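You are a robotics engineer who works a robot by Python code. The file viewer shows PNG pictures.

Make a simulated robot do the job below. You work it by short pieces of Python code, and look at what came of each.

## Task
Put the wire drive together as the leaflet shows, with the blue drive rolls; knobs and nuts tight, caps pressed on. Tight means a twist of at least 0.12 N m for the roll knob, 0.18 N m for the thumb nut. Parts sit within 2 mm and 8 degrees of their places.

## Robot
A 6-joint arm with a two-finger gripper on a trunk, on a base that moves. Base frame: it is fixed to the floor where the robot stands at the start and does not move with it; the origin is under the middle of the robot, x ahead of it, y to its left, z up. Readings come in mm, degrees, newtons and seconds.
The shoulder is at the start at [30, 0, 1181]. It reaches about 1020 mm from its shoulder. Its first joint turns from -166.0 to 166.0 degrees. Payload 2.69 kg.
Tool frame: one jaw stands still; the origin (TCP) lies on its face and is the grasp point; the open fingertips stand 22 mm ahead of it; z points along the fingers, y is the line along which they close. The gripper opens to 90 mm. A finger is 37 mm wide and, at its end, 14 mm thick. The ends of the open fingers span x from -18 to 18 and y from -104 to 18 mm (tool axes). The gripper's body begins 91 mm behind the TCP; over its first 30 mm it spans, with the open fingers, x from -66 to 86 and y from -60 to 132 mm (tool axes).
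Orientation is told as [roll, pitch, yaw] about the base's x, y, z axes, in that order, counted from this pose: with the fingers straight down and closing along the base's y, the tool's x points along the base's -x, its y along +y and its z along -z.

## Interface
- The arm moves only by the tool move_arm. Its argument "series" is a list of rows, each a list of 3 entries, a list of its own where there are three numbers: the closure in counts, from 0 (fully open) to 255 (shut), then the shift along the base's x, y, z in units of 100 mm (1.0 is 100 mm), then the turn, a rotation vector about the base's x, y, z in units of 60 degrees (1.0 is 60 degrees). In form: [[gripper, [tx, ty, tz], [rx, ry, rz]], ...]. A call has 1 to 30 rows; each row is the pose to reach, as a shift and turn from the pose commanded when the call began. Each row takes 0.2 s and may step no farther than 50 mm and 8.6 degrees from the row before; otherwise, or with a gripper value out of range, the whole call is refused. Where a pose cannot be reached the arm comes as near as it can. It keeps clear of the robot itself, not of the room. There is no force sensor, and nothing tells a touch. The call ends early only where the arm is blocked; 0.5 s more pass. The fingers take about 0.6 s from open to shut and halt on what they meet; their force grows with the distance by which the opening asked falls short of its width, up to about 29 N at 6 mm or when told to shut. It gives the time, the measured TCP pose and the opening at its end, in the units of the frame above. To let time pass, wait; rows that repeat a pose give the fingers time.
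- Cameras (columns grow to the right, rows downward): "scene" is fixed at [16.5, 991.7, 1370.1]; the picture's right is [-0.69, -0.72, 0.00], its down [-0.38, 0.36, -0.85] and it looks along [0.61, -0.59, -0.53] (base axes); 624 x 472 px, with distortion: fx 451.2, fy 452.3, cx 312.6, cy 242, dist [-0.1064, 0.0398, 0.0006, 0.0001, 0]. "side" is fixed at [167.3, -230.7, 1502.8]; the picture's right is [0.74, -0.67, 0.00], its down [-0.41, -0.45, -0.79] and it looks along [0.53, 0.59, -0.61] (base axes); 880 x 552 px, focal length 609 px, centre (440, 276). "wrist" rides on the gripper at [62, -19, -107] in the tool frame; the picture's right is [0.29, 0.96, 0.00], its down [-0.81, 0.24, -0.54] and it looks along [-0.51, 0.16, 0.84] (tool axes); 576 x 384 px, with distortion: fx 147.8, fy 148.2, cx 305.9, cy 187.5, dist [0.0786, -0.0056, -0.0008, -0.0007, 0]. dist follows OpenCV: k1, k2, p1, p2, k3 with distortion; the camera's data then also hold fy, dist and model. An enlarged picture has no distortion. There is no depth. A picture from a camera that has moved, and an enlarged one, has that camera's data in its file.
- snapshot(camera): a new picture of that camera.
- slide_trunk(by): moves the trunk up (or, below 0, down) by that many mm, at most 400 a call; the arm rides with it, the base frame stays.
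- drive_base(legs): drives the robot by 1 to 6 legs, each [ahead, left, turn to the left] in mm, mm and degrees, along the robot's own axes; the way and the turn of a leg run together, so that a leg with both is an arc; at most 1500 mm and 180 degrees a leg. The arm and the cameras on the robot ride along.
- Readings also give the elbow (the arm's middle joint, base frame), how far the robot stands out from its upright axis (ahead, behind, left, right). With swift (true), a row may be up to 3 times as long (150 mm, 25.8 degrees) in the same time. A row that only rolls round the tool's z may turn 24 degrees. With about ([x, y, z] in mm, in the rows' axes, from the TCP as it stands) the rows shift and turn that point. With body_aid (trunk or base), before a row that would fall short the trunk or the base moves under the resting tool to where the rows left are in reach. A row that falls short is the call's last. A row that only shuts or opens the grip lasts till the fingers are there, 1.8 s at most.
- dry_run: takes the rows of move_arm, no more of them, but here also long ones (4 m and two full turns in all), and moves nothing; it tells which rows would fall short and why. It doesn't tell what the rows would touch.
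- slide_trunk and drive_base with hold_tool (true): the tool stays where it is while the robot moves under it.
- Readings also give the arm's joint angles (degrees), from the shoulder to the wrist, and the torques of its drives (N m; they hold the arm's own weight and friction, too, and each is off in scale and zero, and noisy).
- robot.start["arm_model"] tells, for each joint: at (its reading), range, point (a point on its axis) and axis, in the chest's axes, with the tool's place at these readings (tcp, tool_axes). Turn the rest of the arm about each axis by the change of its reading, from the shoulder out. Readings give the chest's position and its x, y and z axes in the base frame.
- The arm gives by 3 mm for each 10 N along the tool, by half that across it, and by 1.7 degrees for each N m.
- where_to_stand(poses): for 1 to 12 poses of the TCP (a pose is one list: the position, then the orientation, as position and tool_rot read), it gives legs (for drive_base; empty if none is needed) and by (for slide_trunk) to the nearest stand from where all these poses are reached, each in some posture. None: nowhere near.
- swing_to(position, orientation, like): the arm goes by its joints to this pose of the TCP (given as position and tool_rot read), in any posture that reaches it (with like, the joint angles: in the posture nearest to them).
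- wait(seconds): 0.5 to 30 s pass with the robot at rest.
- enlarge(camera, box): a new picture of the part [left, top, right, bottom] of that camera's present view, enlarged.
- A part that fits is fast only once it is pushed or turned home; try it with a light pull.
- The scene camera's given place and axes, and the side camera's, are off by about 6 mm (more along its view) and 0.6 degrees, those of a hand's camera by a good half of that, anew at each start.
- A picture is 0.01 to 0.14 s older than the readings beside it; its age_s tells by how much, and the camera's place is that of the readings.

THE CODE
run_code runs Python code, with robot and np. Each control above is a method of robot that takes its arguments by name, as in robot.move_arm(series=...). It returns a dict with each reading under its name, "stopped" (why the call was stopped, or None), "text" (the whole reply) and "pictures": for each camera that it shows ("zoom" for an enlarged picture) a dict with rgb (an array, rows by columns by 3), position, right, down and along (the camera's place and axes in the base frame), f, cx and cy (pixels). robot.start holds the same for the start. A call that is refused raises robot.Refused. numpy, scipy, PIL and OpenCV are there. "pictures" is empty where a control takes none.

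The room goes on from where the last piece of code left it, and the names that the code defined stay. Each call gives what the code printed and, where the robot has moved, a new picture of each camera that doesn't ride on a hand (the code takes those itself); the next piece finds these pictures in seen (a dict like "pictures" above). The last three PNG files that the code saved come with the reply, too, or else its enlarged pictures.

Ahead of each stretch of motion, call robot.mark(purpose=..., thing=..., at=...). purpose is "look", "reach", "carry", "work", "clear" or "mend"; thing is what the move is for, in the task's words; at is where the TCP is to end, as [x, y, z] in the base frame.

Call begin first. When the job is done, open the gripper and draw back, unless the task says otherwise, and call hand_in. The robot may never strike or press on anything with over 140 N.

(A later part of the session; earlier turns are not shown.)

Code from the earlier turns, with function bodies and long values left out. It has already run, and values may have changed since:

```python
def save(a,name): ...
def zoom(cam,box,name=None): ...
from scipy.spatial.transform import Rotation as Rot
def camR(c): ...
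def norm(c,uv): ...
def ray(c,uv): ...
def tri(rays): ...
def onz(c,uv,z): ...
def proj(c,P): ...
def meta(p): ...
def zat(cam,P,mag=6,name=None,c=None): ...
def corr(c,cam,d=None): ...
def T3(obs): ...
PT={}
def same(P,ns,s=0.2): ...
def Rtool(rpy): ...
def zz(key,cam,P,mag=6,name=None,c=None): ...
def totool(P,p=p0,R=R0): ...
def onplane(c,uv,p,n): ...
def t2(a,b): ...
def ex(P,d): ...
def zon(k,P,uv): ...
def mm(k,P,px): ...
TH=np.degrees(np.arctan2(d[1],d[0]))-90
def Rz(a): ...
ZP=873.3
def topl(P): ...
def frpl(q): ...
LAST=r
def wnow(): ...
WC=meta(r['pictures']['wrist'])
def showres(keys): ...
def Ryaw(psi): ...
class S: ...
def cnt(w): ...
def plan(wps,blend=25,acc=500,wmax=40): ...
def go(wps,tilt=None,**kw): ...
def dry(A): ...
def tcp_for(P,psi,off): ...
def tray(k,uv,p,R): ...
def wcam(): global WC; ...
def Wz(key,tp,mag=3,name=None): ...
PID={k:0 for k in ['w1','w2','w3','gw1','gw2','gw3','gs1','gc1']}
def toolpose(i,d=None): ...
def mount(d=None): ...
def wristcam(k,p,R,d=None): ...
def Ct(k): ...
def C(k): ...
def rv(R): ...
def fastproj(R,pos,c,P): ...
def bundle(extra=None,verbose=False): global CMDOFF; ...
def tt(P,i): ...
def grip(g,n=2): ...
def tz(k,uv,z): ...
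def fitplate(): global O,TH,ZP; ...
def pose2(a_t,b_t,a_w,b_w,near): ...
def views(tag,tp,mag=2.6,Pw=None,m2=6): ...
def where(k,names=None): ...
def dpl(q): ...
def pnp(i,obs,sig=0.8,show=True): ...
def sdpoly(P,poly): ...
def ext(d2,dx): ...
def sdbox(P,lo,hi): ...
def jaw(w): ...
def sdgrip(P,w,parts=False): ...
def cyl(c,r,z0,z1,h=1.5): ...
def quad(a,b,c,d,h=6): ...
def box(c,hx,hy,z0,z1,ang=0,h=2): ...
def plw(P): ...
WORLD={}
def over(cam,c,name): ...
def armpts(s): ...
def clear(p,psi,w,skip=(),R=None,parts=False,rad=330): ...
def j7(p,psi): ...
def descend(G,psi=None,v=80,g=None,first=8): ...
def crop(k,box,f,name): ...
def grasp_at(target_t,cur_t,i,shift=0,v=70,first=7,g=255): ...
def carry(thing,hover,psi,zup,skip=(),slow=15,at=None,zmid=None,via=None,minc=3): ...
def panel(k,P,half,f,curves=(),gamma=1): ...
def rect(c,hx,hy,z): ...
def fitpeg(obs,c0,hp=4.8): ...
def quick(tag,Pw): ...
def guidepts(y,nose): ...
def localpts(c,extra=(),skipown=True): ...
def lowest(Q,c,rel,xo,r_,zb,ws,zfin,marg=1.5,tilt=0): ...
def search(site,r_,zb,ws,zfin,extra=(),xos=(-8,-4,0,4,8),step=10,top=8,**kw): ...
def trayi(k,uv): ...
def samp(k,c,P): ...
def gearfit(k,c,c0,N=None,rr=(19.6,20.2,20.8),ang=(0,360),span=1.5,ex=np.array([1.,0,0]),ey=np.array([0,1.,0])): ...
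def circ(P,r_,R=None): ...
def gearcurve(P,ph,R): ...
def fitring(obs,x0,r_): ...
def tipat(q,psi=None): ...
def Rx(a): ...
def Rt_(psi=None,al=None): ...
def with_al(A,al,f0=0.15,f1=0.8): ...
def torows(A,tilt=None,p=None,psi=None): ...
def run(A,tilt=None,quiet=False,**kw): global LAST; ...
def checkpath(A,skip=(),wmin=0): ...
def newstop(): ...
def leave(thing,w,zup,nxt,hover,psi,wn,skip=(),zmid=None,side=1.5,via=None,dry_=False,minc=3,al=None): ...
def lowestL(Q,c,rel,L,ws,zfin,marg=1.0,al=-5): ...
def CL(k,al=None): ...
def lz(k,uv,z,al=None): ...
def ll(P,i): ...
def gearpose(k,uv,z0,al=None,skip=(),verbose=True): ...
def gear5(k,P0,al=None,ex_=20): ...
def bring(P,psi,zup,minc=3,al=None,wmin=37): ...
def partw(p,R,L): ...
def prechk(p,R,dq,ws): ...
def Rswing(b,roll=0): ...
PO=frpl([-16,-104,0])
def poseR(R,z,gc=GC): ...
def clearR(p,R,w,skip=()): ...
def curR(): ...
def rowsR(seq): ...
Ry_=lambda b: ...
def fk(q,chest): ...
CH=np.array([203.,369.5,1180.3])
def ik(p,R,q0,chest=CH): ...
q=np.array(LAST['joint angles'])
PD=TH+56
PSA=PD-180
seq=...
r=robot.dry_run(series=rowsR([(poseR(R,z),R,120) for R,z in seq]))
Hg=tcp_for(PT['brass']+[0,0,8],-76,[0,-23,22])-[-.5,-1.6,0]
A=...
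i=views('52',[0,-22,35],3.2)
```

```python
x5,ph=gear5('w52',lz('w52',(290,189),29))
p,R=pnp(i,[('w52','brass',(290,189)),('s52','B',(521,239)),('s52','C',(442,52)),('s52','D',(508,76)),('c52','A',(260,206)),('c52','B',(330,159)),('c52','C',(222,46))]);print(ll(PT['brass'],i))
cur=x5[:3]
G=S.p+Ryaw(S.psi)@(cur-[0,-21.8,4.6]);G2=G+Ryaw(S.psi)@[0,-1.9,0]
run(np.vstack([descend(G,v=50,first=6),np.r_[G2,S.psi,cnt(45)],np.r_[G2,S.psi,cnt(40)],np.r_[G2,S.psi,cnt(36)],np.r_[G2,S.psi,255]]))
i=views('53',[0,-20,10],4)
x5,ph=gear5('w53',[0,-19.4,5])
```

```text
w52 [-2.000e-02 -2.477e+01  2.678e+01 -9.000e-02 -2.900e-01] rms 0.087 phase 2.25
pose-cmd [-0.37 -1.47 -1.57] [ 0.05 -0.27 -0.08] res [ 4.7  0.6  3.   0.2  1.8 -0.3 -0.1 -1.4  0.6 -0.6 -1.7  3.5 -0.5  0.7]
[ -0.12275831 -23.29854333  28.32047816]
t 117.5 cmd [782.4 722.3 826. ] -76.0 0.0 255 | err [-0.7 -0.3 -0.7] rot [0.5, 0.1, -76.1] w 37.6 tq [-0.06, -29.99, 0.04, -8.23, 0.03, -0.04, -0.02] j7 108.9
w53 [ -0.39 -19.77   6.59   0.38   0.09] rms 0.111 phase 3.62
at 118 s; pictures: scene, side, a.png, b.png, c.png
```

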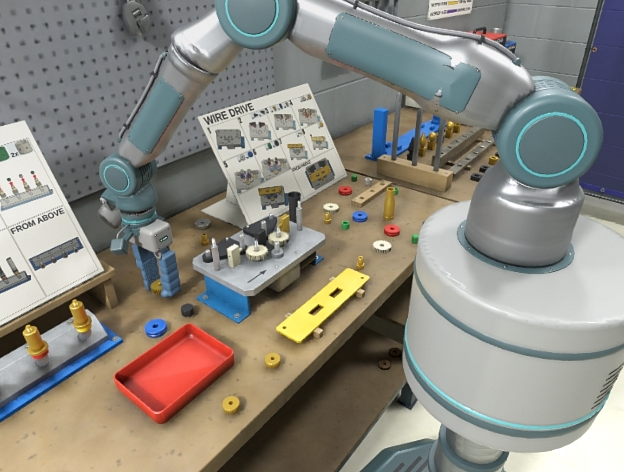

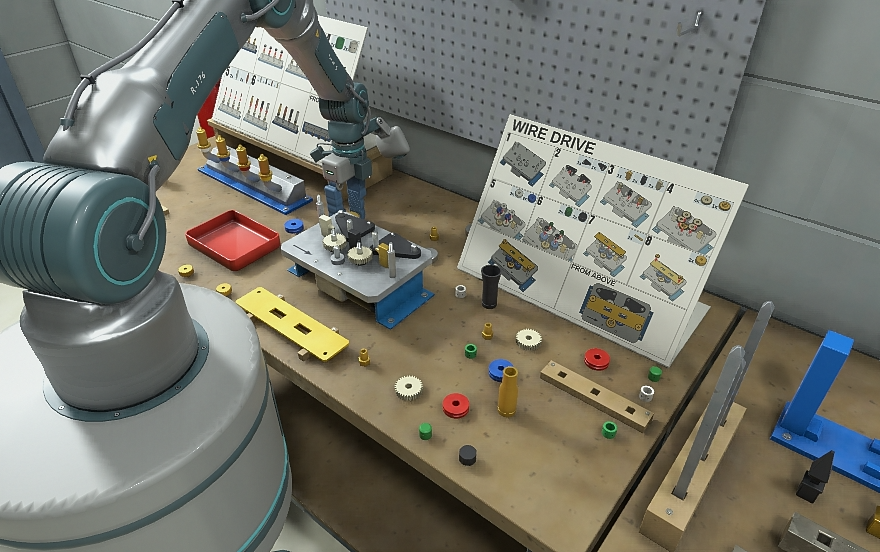

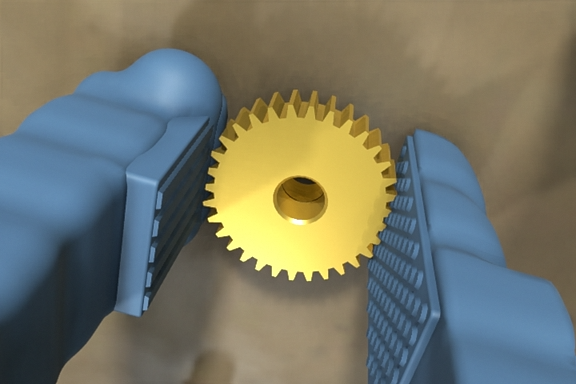

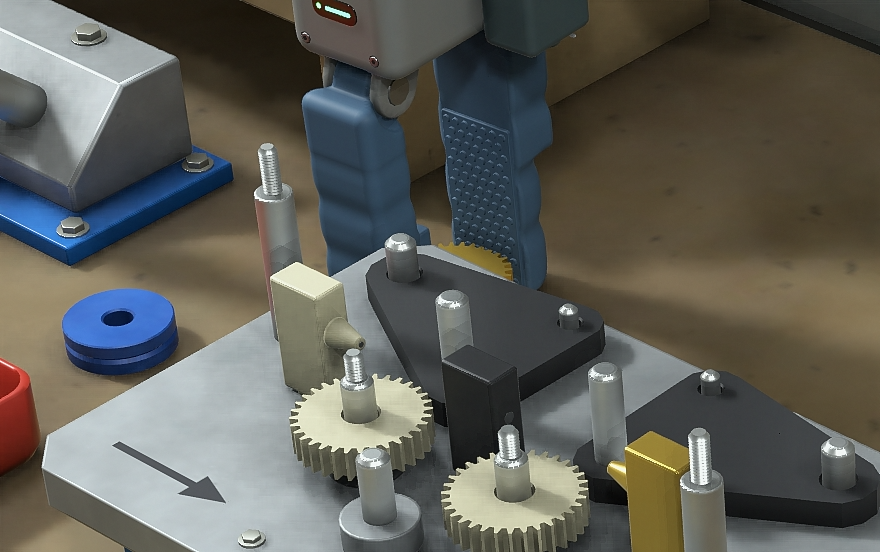

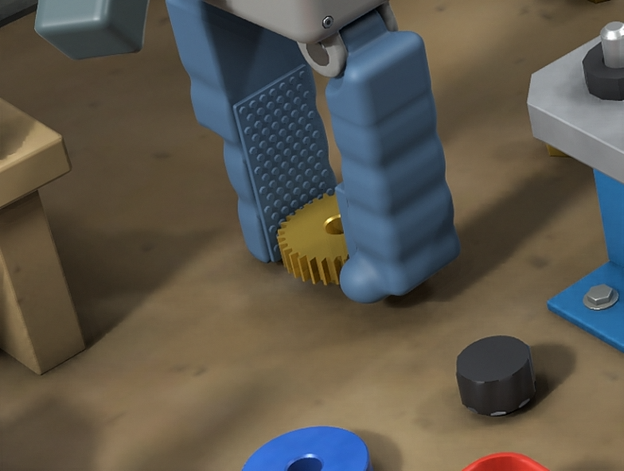

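```python
GL=np.array([-0.35,-19.6,6.5]);WORLD.pop('brass')
P=tcp_for(PO+[0,0,67.5+4+18],PSA,GL)-[-.8,-1.6,-.8]
robot.mark(purpose='mend',thing='brass gear',at=(P-[0,0,19]).round(0).tolist())
def testlift(dz=20):
    w0=LAST['width']; r=go([(S.p+[0,0,dz],S.psi,S.g,60)]); assert abs(r['width']-w0)<0.35,'grip changed'
testlift()
bring(P,PSA,1000)
i=views('54',[0,-20,30],2.8,Pw=PO+[0,0,68])
```

```text
t 118.5 cmd [782.4 722.3 846. ] -76.0 0.0 255 | err [-0.3 -2.2 -0.7] rot [0.2, 0.0, -76.1] w 37.6 tq [-0.28, -31.74, 0.25, -9.44, 0.02, 0.04, -0.01] j7 108.9
path 14 rows [(18.2, 'pins', 0, [675.0, 426.0, 972.0, -115.0]), (34.6, 'tleaf', 3, [782.0, 722.0, 850.0, -76.0])]
t 121.7 cmd [675.4 425.6 971.8] -114.8 0.0 255 | err [-1.2 -3.7  0.5] rot [-0.1, -0.1, -114.6] w 37.6 tq [0.12, -21.12, 0.09, -7.2, 0.14, -0.08, -0.03] j7 121.8
at 122 s; pictures: scene, side, a.png, b.png, c.png
```

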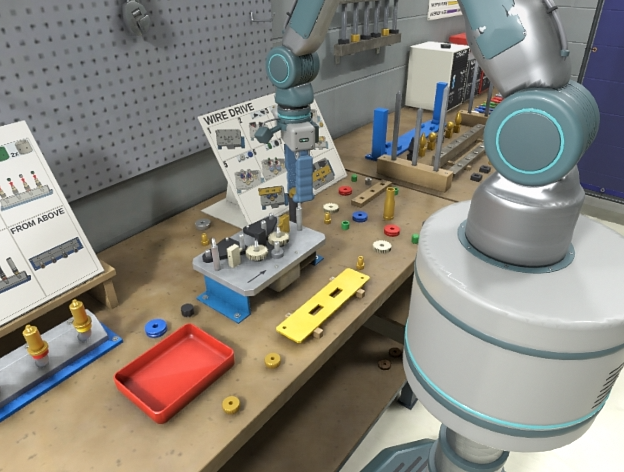

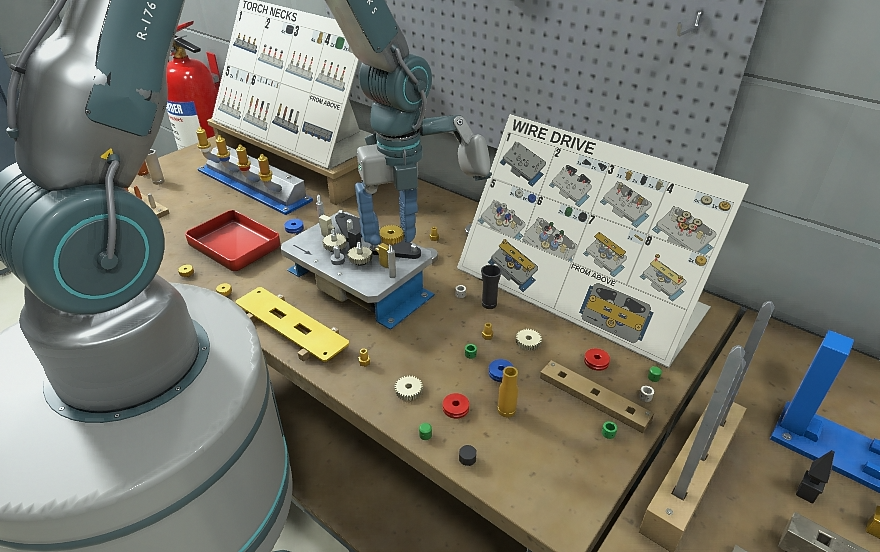

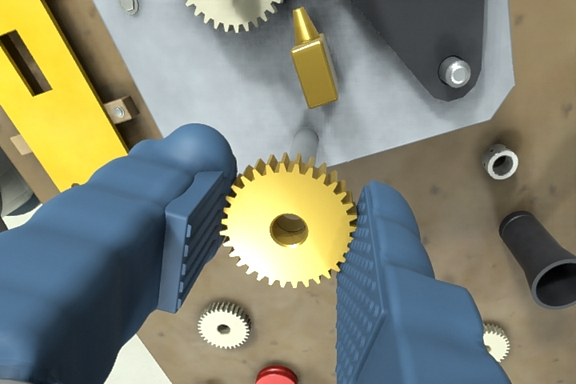

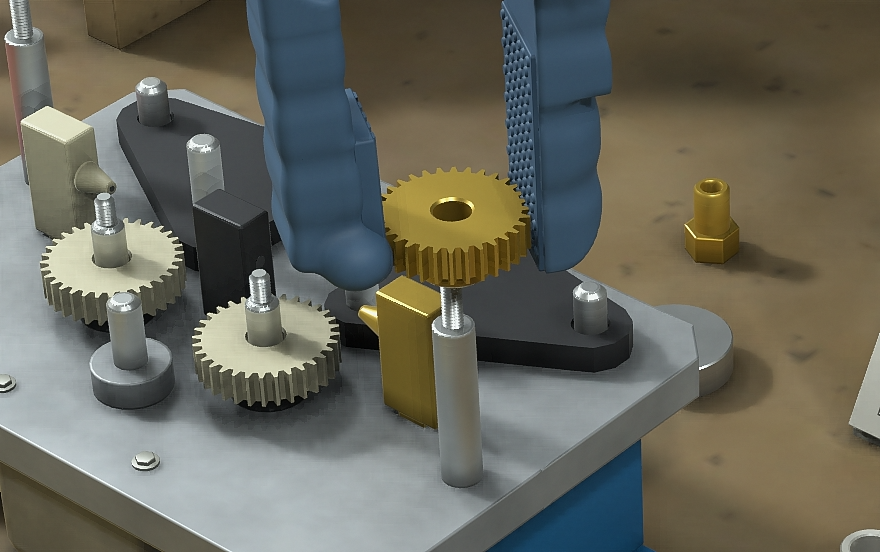

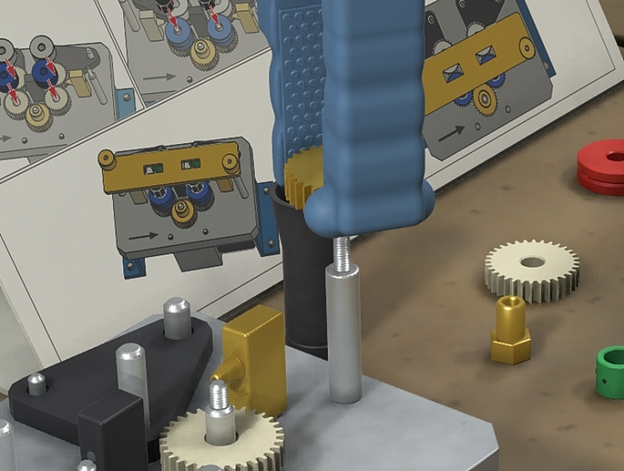

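```python
p,R=pnp(i,[('w54','bigR',(457,74)),('w54','wring',(503,163.5)),('w54','bs2',(119,113)),('w54','g1',(222.5,329)),('s54','B',(540,268)),('s54','D',(530,57))])
x=topl(partw(p,R,GL));print(x.round(2),topl(T3(dict(s54=(452,209),w54=(289,229)))[0]).round(2),topl(PT['postR']).round(2))
tg=topl(PT['postR'])
p_=S.p+dpl([(tg[0]-x[0])*.85,(tg[1]-x[1])*.85,0])
go([(p_+[0,0,-2],S.psi,255,12,1),(p_+[0,0,-(x[2]-70)+5],S.psi,255,25,1),(p_+[0,0,-(x[2]-70)-.8],S.psi,255,10)])
i=views('55',[0,-20,20],2.8,Pw=PO+[0,0,60])
```

```text
pose-cmd [-0.89 -3.95  1.34] [0.04 0.05 0.17] res [ 2.1  0.8 -1.3  0.4 -0.9 -0.9  1.9 -0.2 -0.4  1.4  1.  -1.4]
[ -16.5  -106.35   91.66] [ -16.47 -106.3    90.62] [ -15.77 -103.75   67.3 ]
t 123.4 cmd [675.6 427.9 949.4] -114.8 0.0 255 | err [-1.  -2.9  1.7] rot [-0.2, 0.0, -114.6] w 37.6 tq [-0.6, -17.0, 0.21, -5.19, 0.21, -0.02, -0.02] j7 122.1
at 123 s; pictures: scene, side, a.png, b.png, c.png
```

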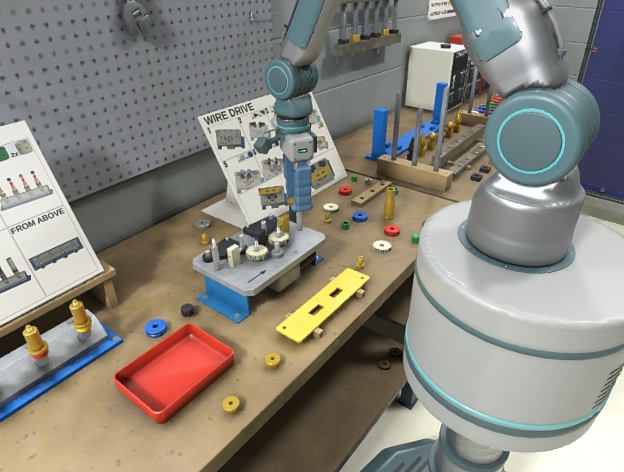

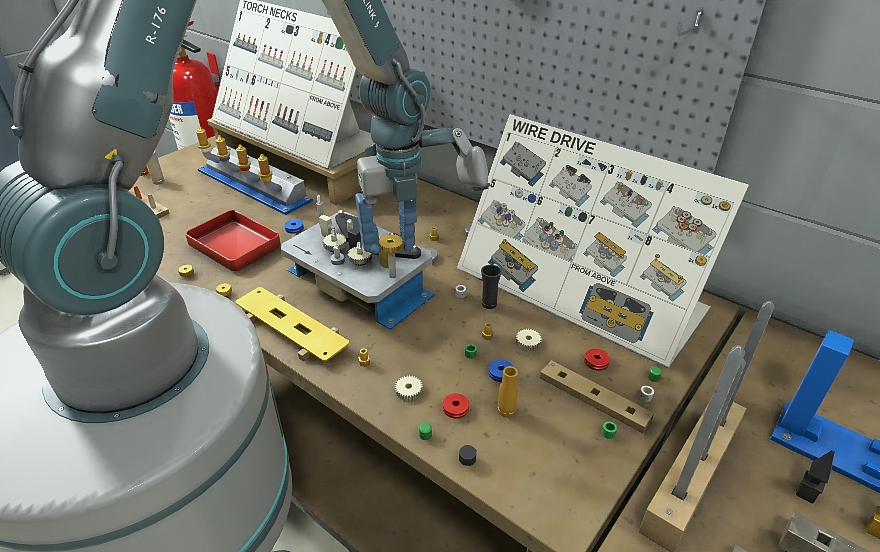

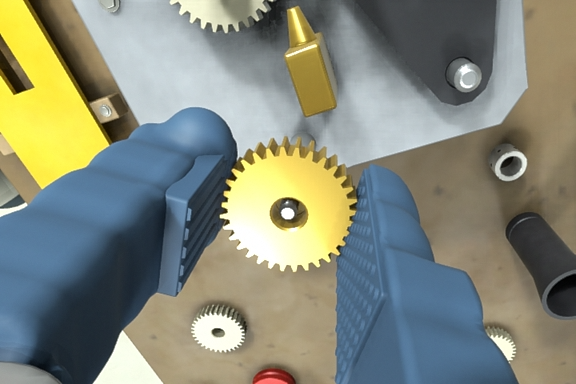

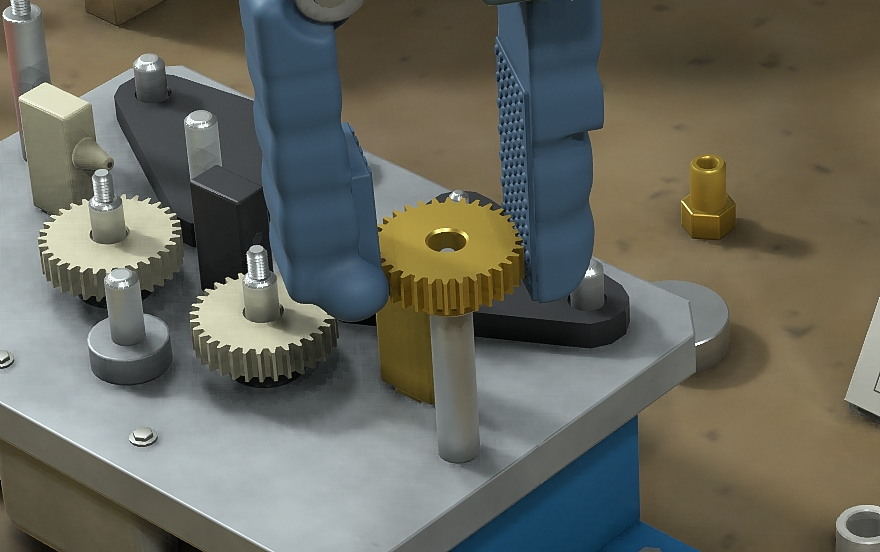

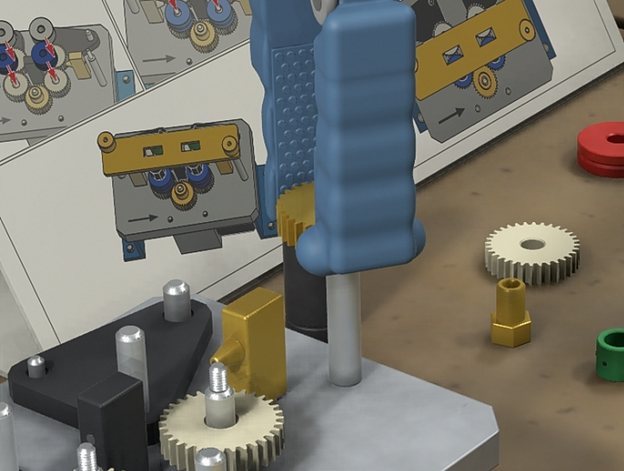

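```python
def runR(seq,quiet=False):
    global LAST
    while len(seq):
        B,seq=seq[:30],seq[30:]
        r=robot.move_arm(series=rowsR(B)); S.p=np.array(B[-1][0],float);S.R=B[-1][1];S.g=int(B[-1][2]);LAST=r
        if r['stopped']: print('STOPPED',r['stopped'],r['text']);break
    if not quiet: print('t',r['time_s'],'err',(np.array(r['position'])-S.p).round(1),rv(Rtool(r['tool_rot'])@S.R.T).round(2),'w',r['width'],'tq',r['joint torques'],'q',r['joint angles'])
    return r
def ease(n): t=np.arange(1,n+1)/n; return t*t*(3-2*t)
PO=np.array([PT['postR'][0],PT['postR'][1],ZP])
OFH=np.array([-1,-3,0.5])
R0s=Rswing(0)
grip(cnt(52),1)
gc0=(PO+[0,0,65]-OFH-S.p)@R0s;print(gc0)
gc1=np.array([0,-24.5,10.])
seq=[(PO+[0,0,65]-OFH-R0s@np.array([gc0[0],gc0[1]+(gc1[1]-gc0[1])*t,gc0[2]-1*t]),R0s,cnt(52)) for t in (.5,1)]
for t in ease(18):
    R=Rswing(90*t);gc=np.array([gc0[0]*(1-t),gc1[1],(gc0[2]-1)*(1-t)+gc1[2]*t]);seq.append((PO+[0,0,65]-OFH-R@gc,R,cnt(52)))
print([min(c[0] for c in clearR(p+OFH,R,52)) for p,R,g in seq])
runR(seq)
def viewsR(tag,Pw,tp=(0,-20,10),mag=3):
    i=newstop(); zz('w'+tag,'wrist',S.p+curR()@np.array(tp,float),mag,'a.png',c=WC); zz('s'+tag,'side',Pw,6,'b.png'); zz('c'+tag,'scene',Pw,6,'c.png')
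    for k in 'wsc': PID[k+tag]=i
    return i
i=viewsR('56',PO+[0,0,60])
```

```text
t 124.1 cmd [675.6 427.9 949.4] -114.8 0.0 108 | err [-2.8 -0.4 -0.4] rot [0.2, -0.3, -115.0] w 51.8 tq [-0.66, -21.66, 0.07, -6.2, -0.09, -0.14, 0.03] j7 123.5
[ -0.83932266 -19.23220603   9.83570273]
[15.9, 18.6, 18.6, 18.6, 18.6, 18.6, 18.6, 18.6, 18.6, 18.6, 18.6, 18.6, 18.6, 18.6, 18.6, 18.6, 18.6, 18.6, 18.6, 18.2]
t 129.2 err [-1.  -2.  -1.2] [ 0.1   0.17 -0.19] w 51.8 tq [-0.82, -23.87, 0.06, -0.31, -0.06, 1.48, -0.08] q [25.9, 65.0, 0.0, 121.5, 88.8, 89.9, -6.4]
at 129 s; pictures: scene, side, a.png, b.png, c.png
```

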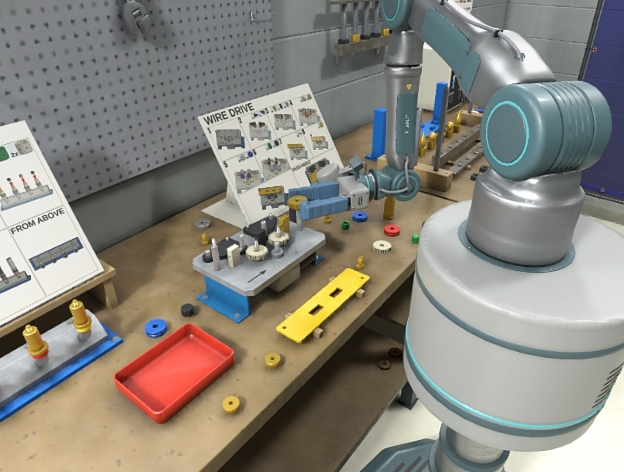

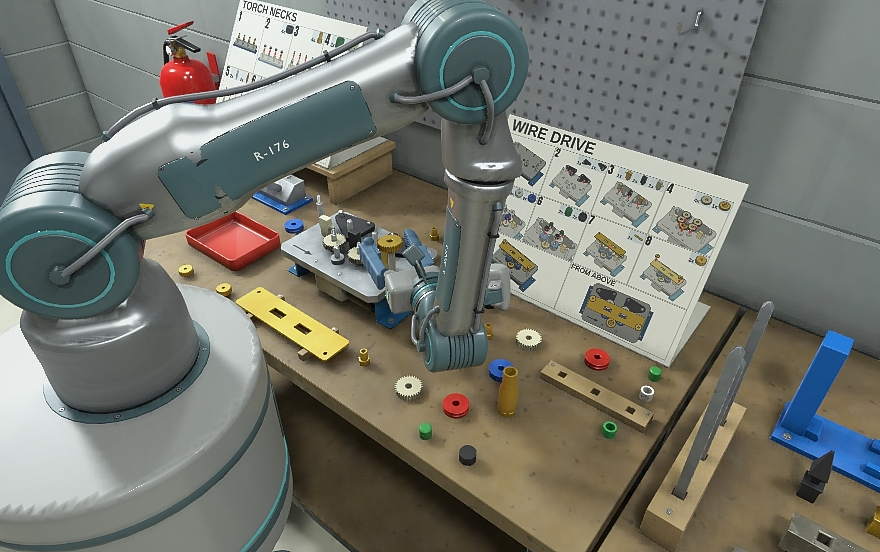

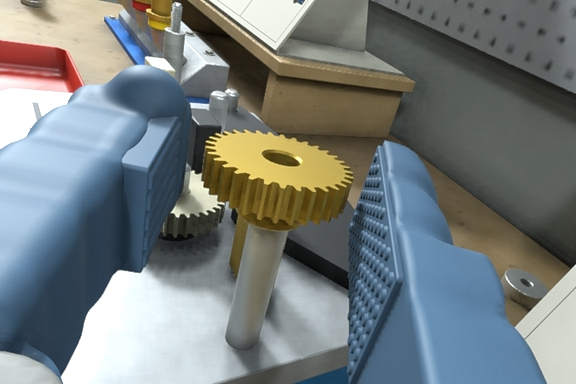

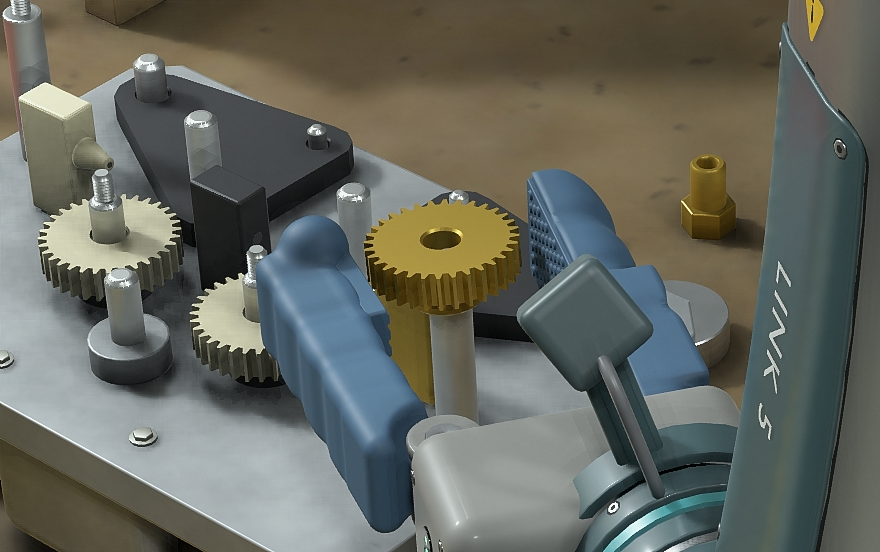

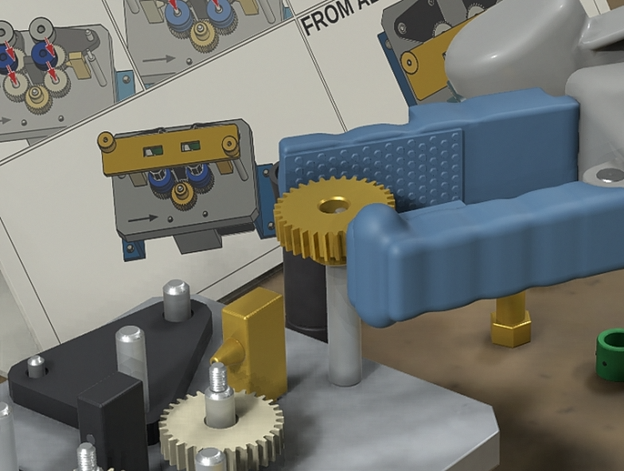

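```python
p,R=pnp(i,[('s56','A',(529,178)),('c56','A',(284,155)),('c56','C',(463,128)),('w56','postL',(177,4)),('w56','pinL',(217,94)),('w56','bigL',(232,91)),('w56','steel2',(524,281))])
a=T3(dict(s56=(441,238),c56=(333,204),w56=(282,158)));print(topl(a[0]).round(1),np.round(a[1],1),tt(a[0],i).round(1))
def gearpose3(keys,P0,ang):
    """fit centre, tilt and phase from the tooth pattern in several views"""
    from scipy.optimize import minimize
    from scipy.ndimage import uniform_filter1d
    def F(x):
        Rg=Rot.from_rotvec(np.radians([x[3],x[4],0])).as_matrix();tot=0
        for k in keys:
            a=np.radians(np.arange(*ang[k],.75));u=np.cos(a)[:,None]*Rg[:,0]+np.sin(a)[:,None]*Rg[:,1]
            I=sum(samp(k,C(k),x[:3]+r_*u) for r_ in (19.6,20.2,20.8))/3;I=I-uniform_filter1d(I,15,mode='nearest');tot+=(I*np.exp(32j*a)).mean()
        return tot
    best=None
    for t in [(0,0),(4,0),(-4,0),(0,4),(0,-4),(4,4),(-4,4),(4,-4),(-4,-4)]:
        s=minimize(lambda x:-abs(F(x)),np.r_[P0,t],method='Nelder-Mead',options=dict(initial_simplex=np.r_[P0,t]+np.vstack([np.zeros(5),np.diag([.4,.4,.4,1.5,1.5])]),xatol=.02,fatol=.01))
        if best is None or s.fun<best.fun: best=s
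    return best.x,-best.fun
x,amp=gearpose3(['s56','w56','c56'],a[0],dict(s56=(0,360),w56=(0,360),c56=(-60,150)));print(topl(x[:3]).round(1),x[3:].round(1),amp)
Rg=Rot.from_rotvec(np.radians([x[3],x[4],0])).as_matrix();print('normal in tool',(Rg[:,2]@R).round(3),'centre',tt(x[:3]-5*Rg[:,2],i).round(1))
cur=[(circ(x[:3],21.25,Rg),(255,0,0)),(circ(x[:3],5.4,Rg),(255,0,0))]
save(np.hstack([panel(k,x[:3],85,2,cur,.7) for k in ('w56','s56','c56')]),'a.png')
```

```text
pose-cmd [-0.02 -3.27 -0.15] [ 81.7  -37.61  -0.37] res [  -0.7   -0.4    1.8    0.    -0.7    1.2   -1.    -0.3    1.9   -0.3
   -0.5   -0.3 -120.8   12.3]
[ -15.1 -101.    71. ] [0.3 0.3 0.1] [  6.5 -26.5  12.4]
[ -15.3 -101.    71.2] [-3.9  0.9] 45.68783231702918
normal in tool [ 0.997 -0.02   0.068] centre [  1.7 -26.6  12. ]
at 129 s; pictures: a.png
```

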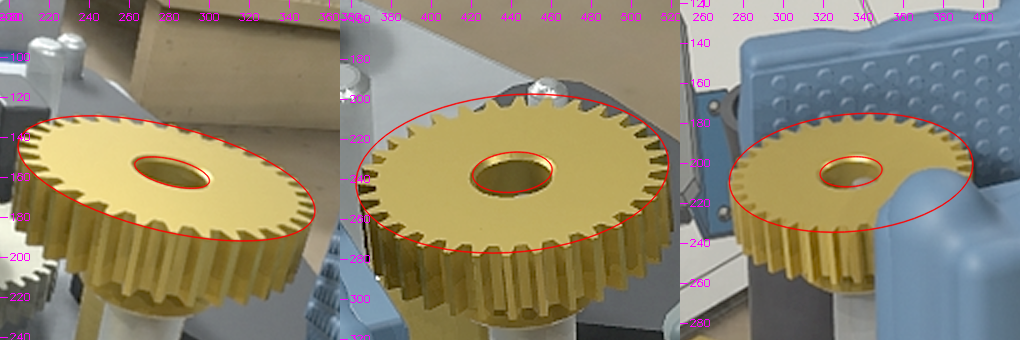

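```python
R=S.R;G=S.p+R@np.array([1.5,-6.2,2.5])
runR([(S.p+(G-S.p)*t,R,cnt(52-8*t)) for t in ease(3)]+[(G,R,cnt(40)),(G,R,cnt(36)),(G,R,255)])
i=viewsR('57',PO+[0,0,60])
```

```text
t 130.9 err [-0.9 -0.9 -0.3] [ 0.24  0.32 -0.19] w 37.5 tq [0.04, -24.19, 0.21, -0.79, -0.07, 1.47, -0.04] q [25.4, 64.7, 0.0, 122.6, 89.3, 90.0, -7.2]
at 131 s; pictures: scene, side, a.png, b.png, c.png
```

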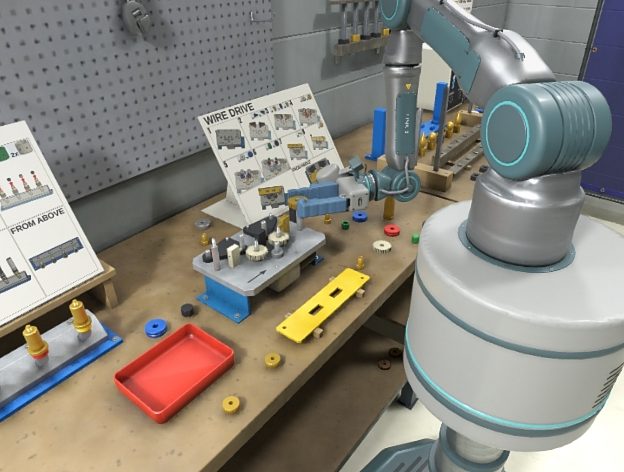

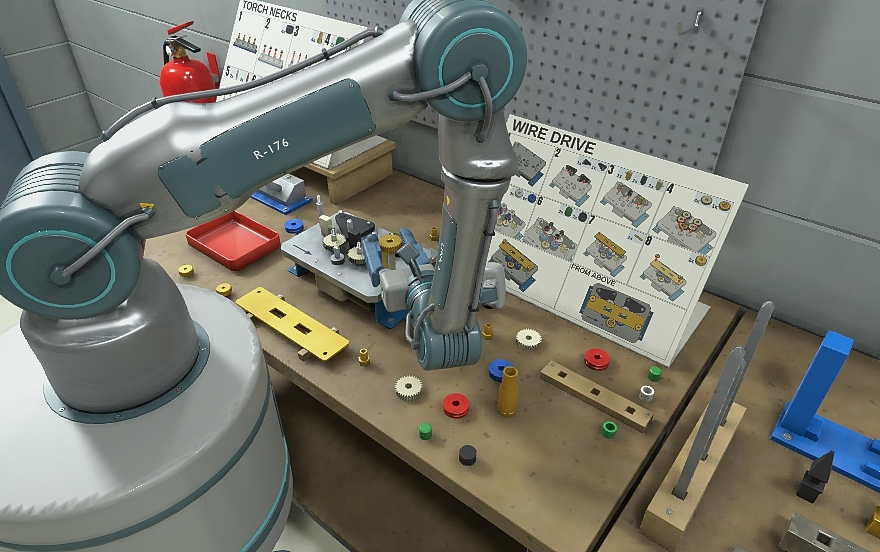

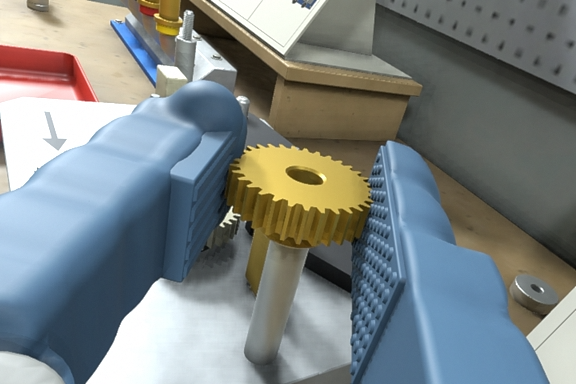

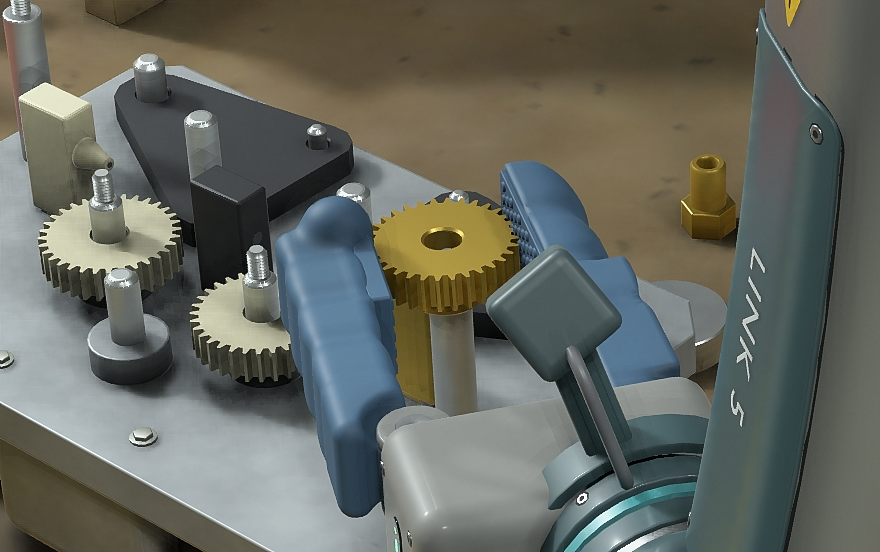

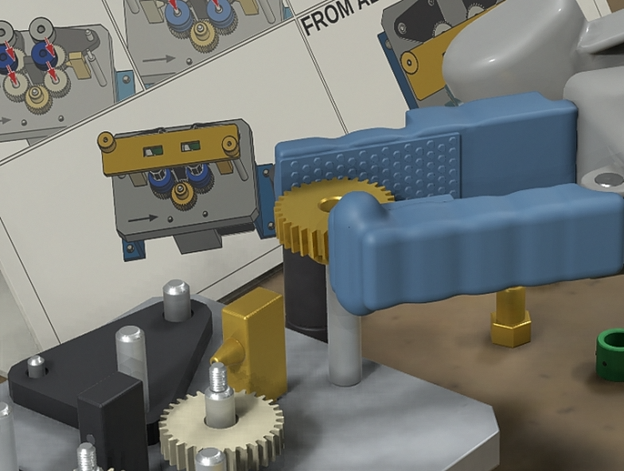

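```python
p,R=pnp(i,[('s57','A',(502,169)),('c57','A',(280,159)),('c57','C',(458,132)),('w57','postL',(188,13)),('w57','steel2',(536,291)),('w57','arrow',(58,153))])
x,amp=gearpose3(['s57','w57'],x[:3],dict(s57=(0,360),w57=(0,360)));Rg=Rot.from_rotvec(np.radians([x[3],x[4],0])).as_matrix()
NT=Rg[:,2]@R;GCT=tt(x[:3]-5*Rg[:,2],i);print(NT.round(3),GCT.round(1))
pit=np.degrees(np.arcsin(NT[2]))
Rend=Rswing(90-pit,180);print((Rend@NT).round(3))
c0=S.p+S.R@GCT
def ctr(z,dx=0): return PO+[0,0,z]-OFH+dpl([dx,0,0])
from scipy.interpolate import PchipInterpolator as PC
T=[0,.16,.3,.68,.8,1];zs=[c0[2]-ZP+OFH[2]+12,135,152,152,140,81];ro=[0,0,14,135,165,180];dxs=[0,4,14,24,20,0]
fz,fr,fx=PC(T,zs),PC(T,ro),PC(T,dxs)
d0=c0-ctr(zs[0]-12)
FL=[]
for t in np.arange(1,30)/29:
    tt_=t if t<.85 else .85+.15*(1-(1-(t-.85)/.15)**1.6)
    R=Rswing(90-pit*float(fr(tt_))/180,float(fr(tt_)));FL.append((ctr(float(fz(tt_)),float(fx(tt_)))+d0*max(0,1-tt_*3)-R@GCT,R,255))
print([min(c[0] for c in clearR(p_+OFH,R_,38)) for p_,R_,g in FL])
print([round(np.linalg.norm(rv(FL[j+1][1]@FL[j][1].T)),1) for j in range(28)])
print(robot.dry_run(series=rowsR(FL))['text'])
```

```text
pose-cmd [ 0.24 -1.99  0.27] [ 81.83 -37.45  -0.44] res [-3.000e-01 -6.000e-01  5.000e-01  2.000e-01  3.000e-01  1.200e+00
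 -1.000e-01 -8.000e-01 -1.209e+02  1.000e+01  2.000e-01 -5.000e-01]
[ 0.999 -0.016  0.043] [  0.7 -19.8   6.8]
[ 0.015 -0.007 -1.   ]
code107:15: RuntimeWarning: invalid value encountered in scalar power
  tt_=t if t<.85 else .85+.15*(1-(1-(t-.85)/.15)**1.6)
[17.7, 27.6, 37.4, 45.3, 51.1, 57.1, 63.2, 58.7, 47.4, 36.3, 37.3, 40.2, 41.0, 42.3, 27.6, 14.6, 14.7, 14.8, 32.5, 35.5, 26.5, 22.1, 21.7, 23.1, 22.6, 22.3, 17.2, 15.1, 999]
numpy/linalg/_linalg.py:2431: RuntimeWarning: invalid value encountered in det
  r = _umath_linalg.det(a, signature=signature)
Traceback (most recent call last):
  File "code107", line 18, in <module>
    print([round(np.linalg.norm(rv(FL[j+1][1]@FL[j][1].T)),1) for j in range(28)])
                                ~~^^^^^^^^^^^^^^^^^^^^^^^
  File "code28", line 26, in rv
    def rv(R): return np.degrees(Rot.from_matrix(R).as_rotvec())
                                 ~~~~~~~~~~~~~~~^^^
numpy.linalg.LinAlgError: SVD did not converge
at 131 s; pictures: none, as the robot has not moved
```

```python
p,R=pnp(i,[('s57','A',(502,169)),('c57','A',(280,159)),('c57','C',(458,132)),('w57','postL',(188,13)),('w57','steel1',(536,291)),('w57','arrow',(58,153))])
x,amp=gearpose3(['s57','w57'],x[:3],dict(s57=(0,360),w57=(0,360)));Rg=Rot.from_rotvec(np.radians([x[3],x[4],0])).as_matrix()
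NT=Rg[:,2]@R;GCT=tt(x[:3]-5*Rg[:,2],i);print(NT.round(3),GCT.round(1))
pit=np.degrees(np.arcsin(NT[2]));OFH=p-S.p
Rl=S.R;c0=S.p+S.R@GCT
UP=[(S.p+[0,0,14*t],Rl,255) for t in ease(3)]
UP2=[(S.p+[0,0,14+58*t],Rl,255) for t in (.15,.5,.85)]
d0=c0-ctr(c0[2]-ZP+OFH[2])
n=27;w_=np.minimum(np.minimum(np.arange(1,n+1),np.arange(n,0,-1)),3.);ro=np.cumsum(w_)/w_.sum()*180
FL=[]
for j,r_ in enumerate(ro):
    z=np.interp(r_,[0,15,40,140,160,172,180],[138,146,152,152,135,105,82]);dx=np.interp(r_,[0,40,150,168,180],[0,14,24,14,0])
    R=Rswing(90-pit*r_/180,r_);FL.append((ctr(z,dx)+d0*max(0,1-r_/60)-R@GCT,R,255))
print([min(c[0] for c in clearR(p_+OFH,R_,38)) for p_,R_,g in FL])
print(max(np.linalg.norm(rv(FL[j+1][1]@FL[j][1].T)) for j in range(n-1)))
print(robot.dry_run(series=rowsR(UP2+FL))['text'])
```

```text
pose-cmd [ 0.34 -1.93  0.42] [ 81.94 -37.65  -0.22] res [-0.5 -1.4  0.4 -0.4  0.2  1.1  0.1 -0.1  0.  -2.2 -0.4 -0.6]
[ 0.999 -0.017  0.043] [  0.8 -19.8   6.5]
[54.1, 55.0, 47.3, 39.1, 40.7, 39.4, 39.5, 41.5, 42.6, 41.4, 35.8, 26.3, 17.2, 16.4, 16.3, 16.2, 16.1, 22.0, 38.6, 35.2, 29.4, 25.4, 20.7, 17.9, 16.7, 14.0, 15.1]
7.200685238529597
every row is in reach
at 131 s; pictures: scene, side
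```

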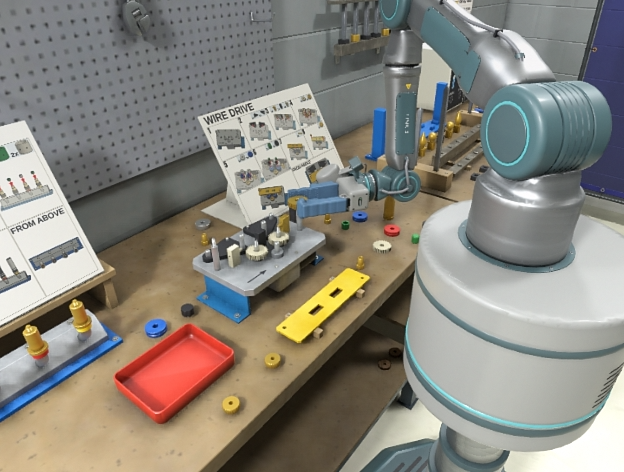

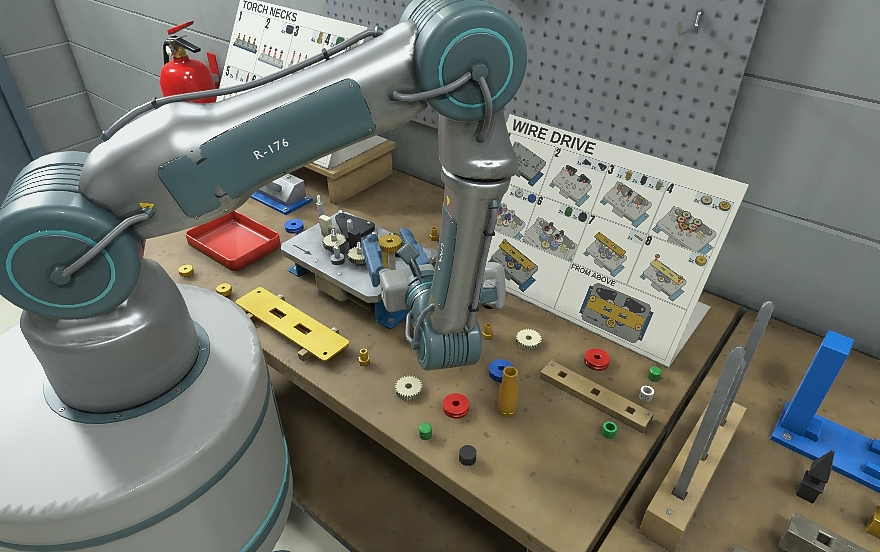

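```python
robot.mark(purpose='mend',thing='brass gear',at=FL[-1][0].round(0).tolist())
r=runR(UP);assert abs(r['width']-37.5)<.4
runR(UP2+FL)
i=viewsR('58',PO+[0,0,68])
```

```text
t 131.8 err [-0.9 -1.2 -0.3] [ 0.08  0.18 -0.29] w 37.2 tq [-0.35, -23.99, 0.18, -0.27, -0.31, 1.79, 0.04] q [25.4, 62.6, 0.0, 124.0, 89.3, 89.9, -6.5]
t 138.2 err [-0.9 -1.3  0.2] [-0.    0.25  0.21] w 37.2 tq [-0.73, -23.56, 0.12, 0.91, -0.31, 1.67, 0.07] q [25.5, 60.9, 0.0, 130.7, 89.3, 87.3, 168.4]
at 138 s; pictures: scene, side, a.png, b.png, c.png
```

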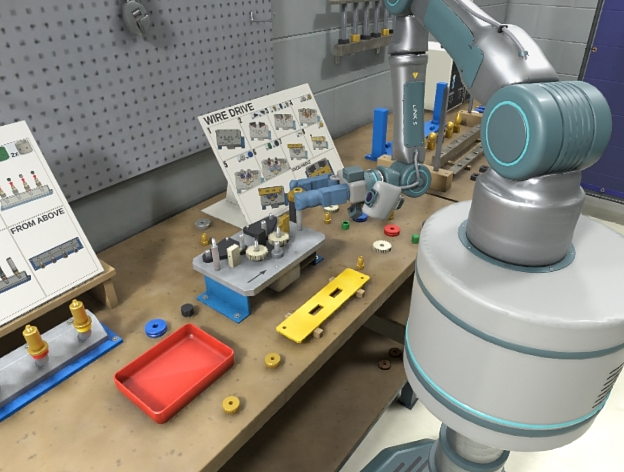

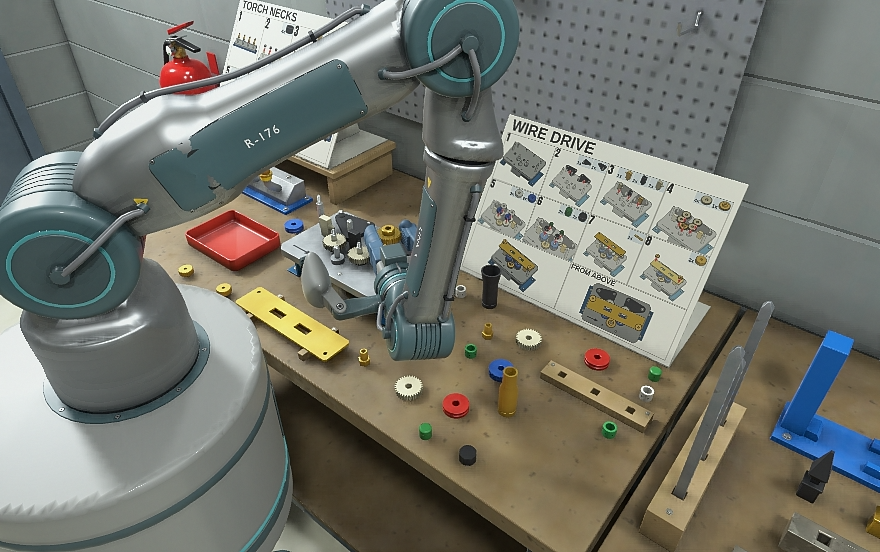

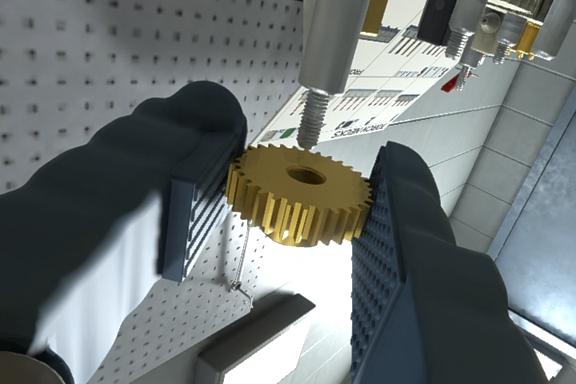

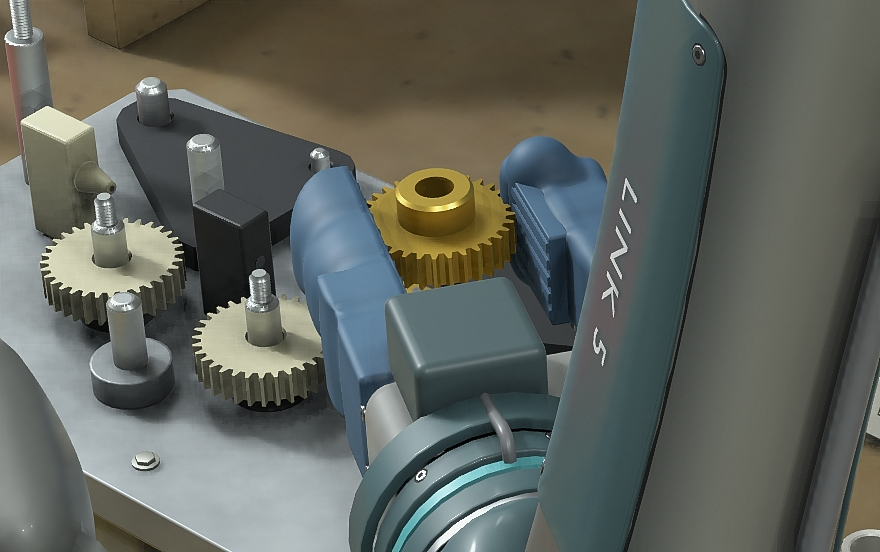

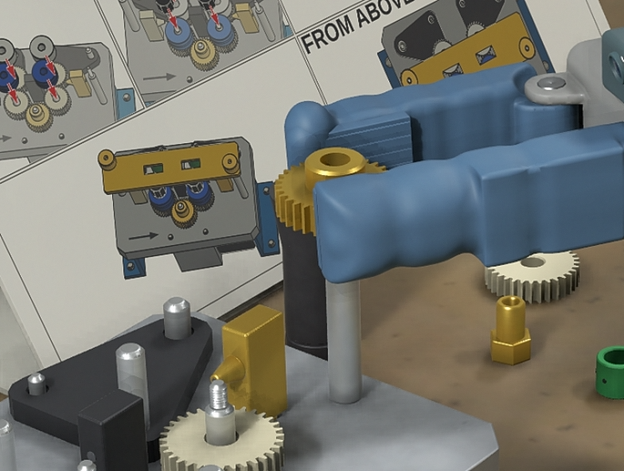

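```python
a=T3(dict(s58=(434,186),c58=(335,159)));x=topl(a[0]);print(x.round(2),a[1])
d=dpl([(tg[0]-x[0])*.9,(tg[1]-x[1])*.9,0]);h=x[2]-70.2
print(d,h,clearR(S.p+d-[0,0,h]+OFH,S.R,46))
assert np.linalg.norm(d)<6
seq=[(S.p+d*min(1,t*3.3)-[0,0,h*t],S.R,255) for t in (.1,.22,.38,.56,.74,.88,.96,1)]
runR(seq)
i=viewsR('59',PO+[0,0,60])
```

```text
[ -16.77 -100.64   95.91] [np.float64(0.09333442135200201), np.float64(0.09333442135227517)]
[ 1.33115718 -2.62390649  0.        ] 25.70699027642688 [(11.4, 'pins'), (17.0, 'trunk')]
t 140.1 err [-0.1 -0.8  0.8] [-0.    0.03  0.21] w 37.2 tq [-0.77, -22.14, 0.16, 1.42, -0.38, 1.08, 0.06] q [25.8, 64.8, 0.0, 127.9, 89.1, 87.2, 167.1]
at 140 s; pictures: scene, side, a.png, b.png, c.png
```

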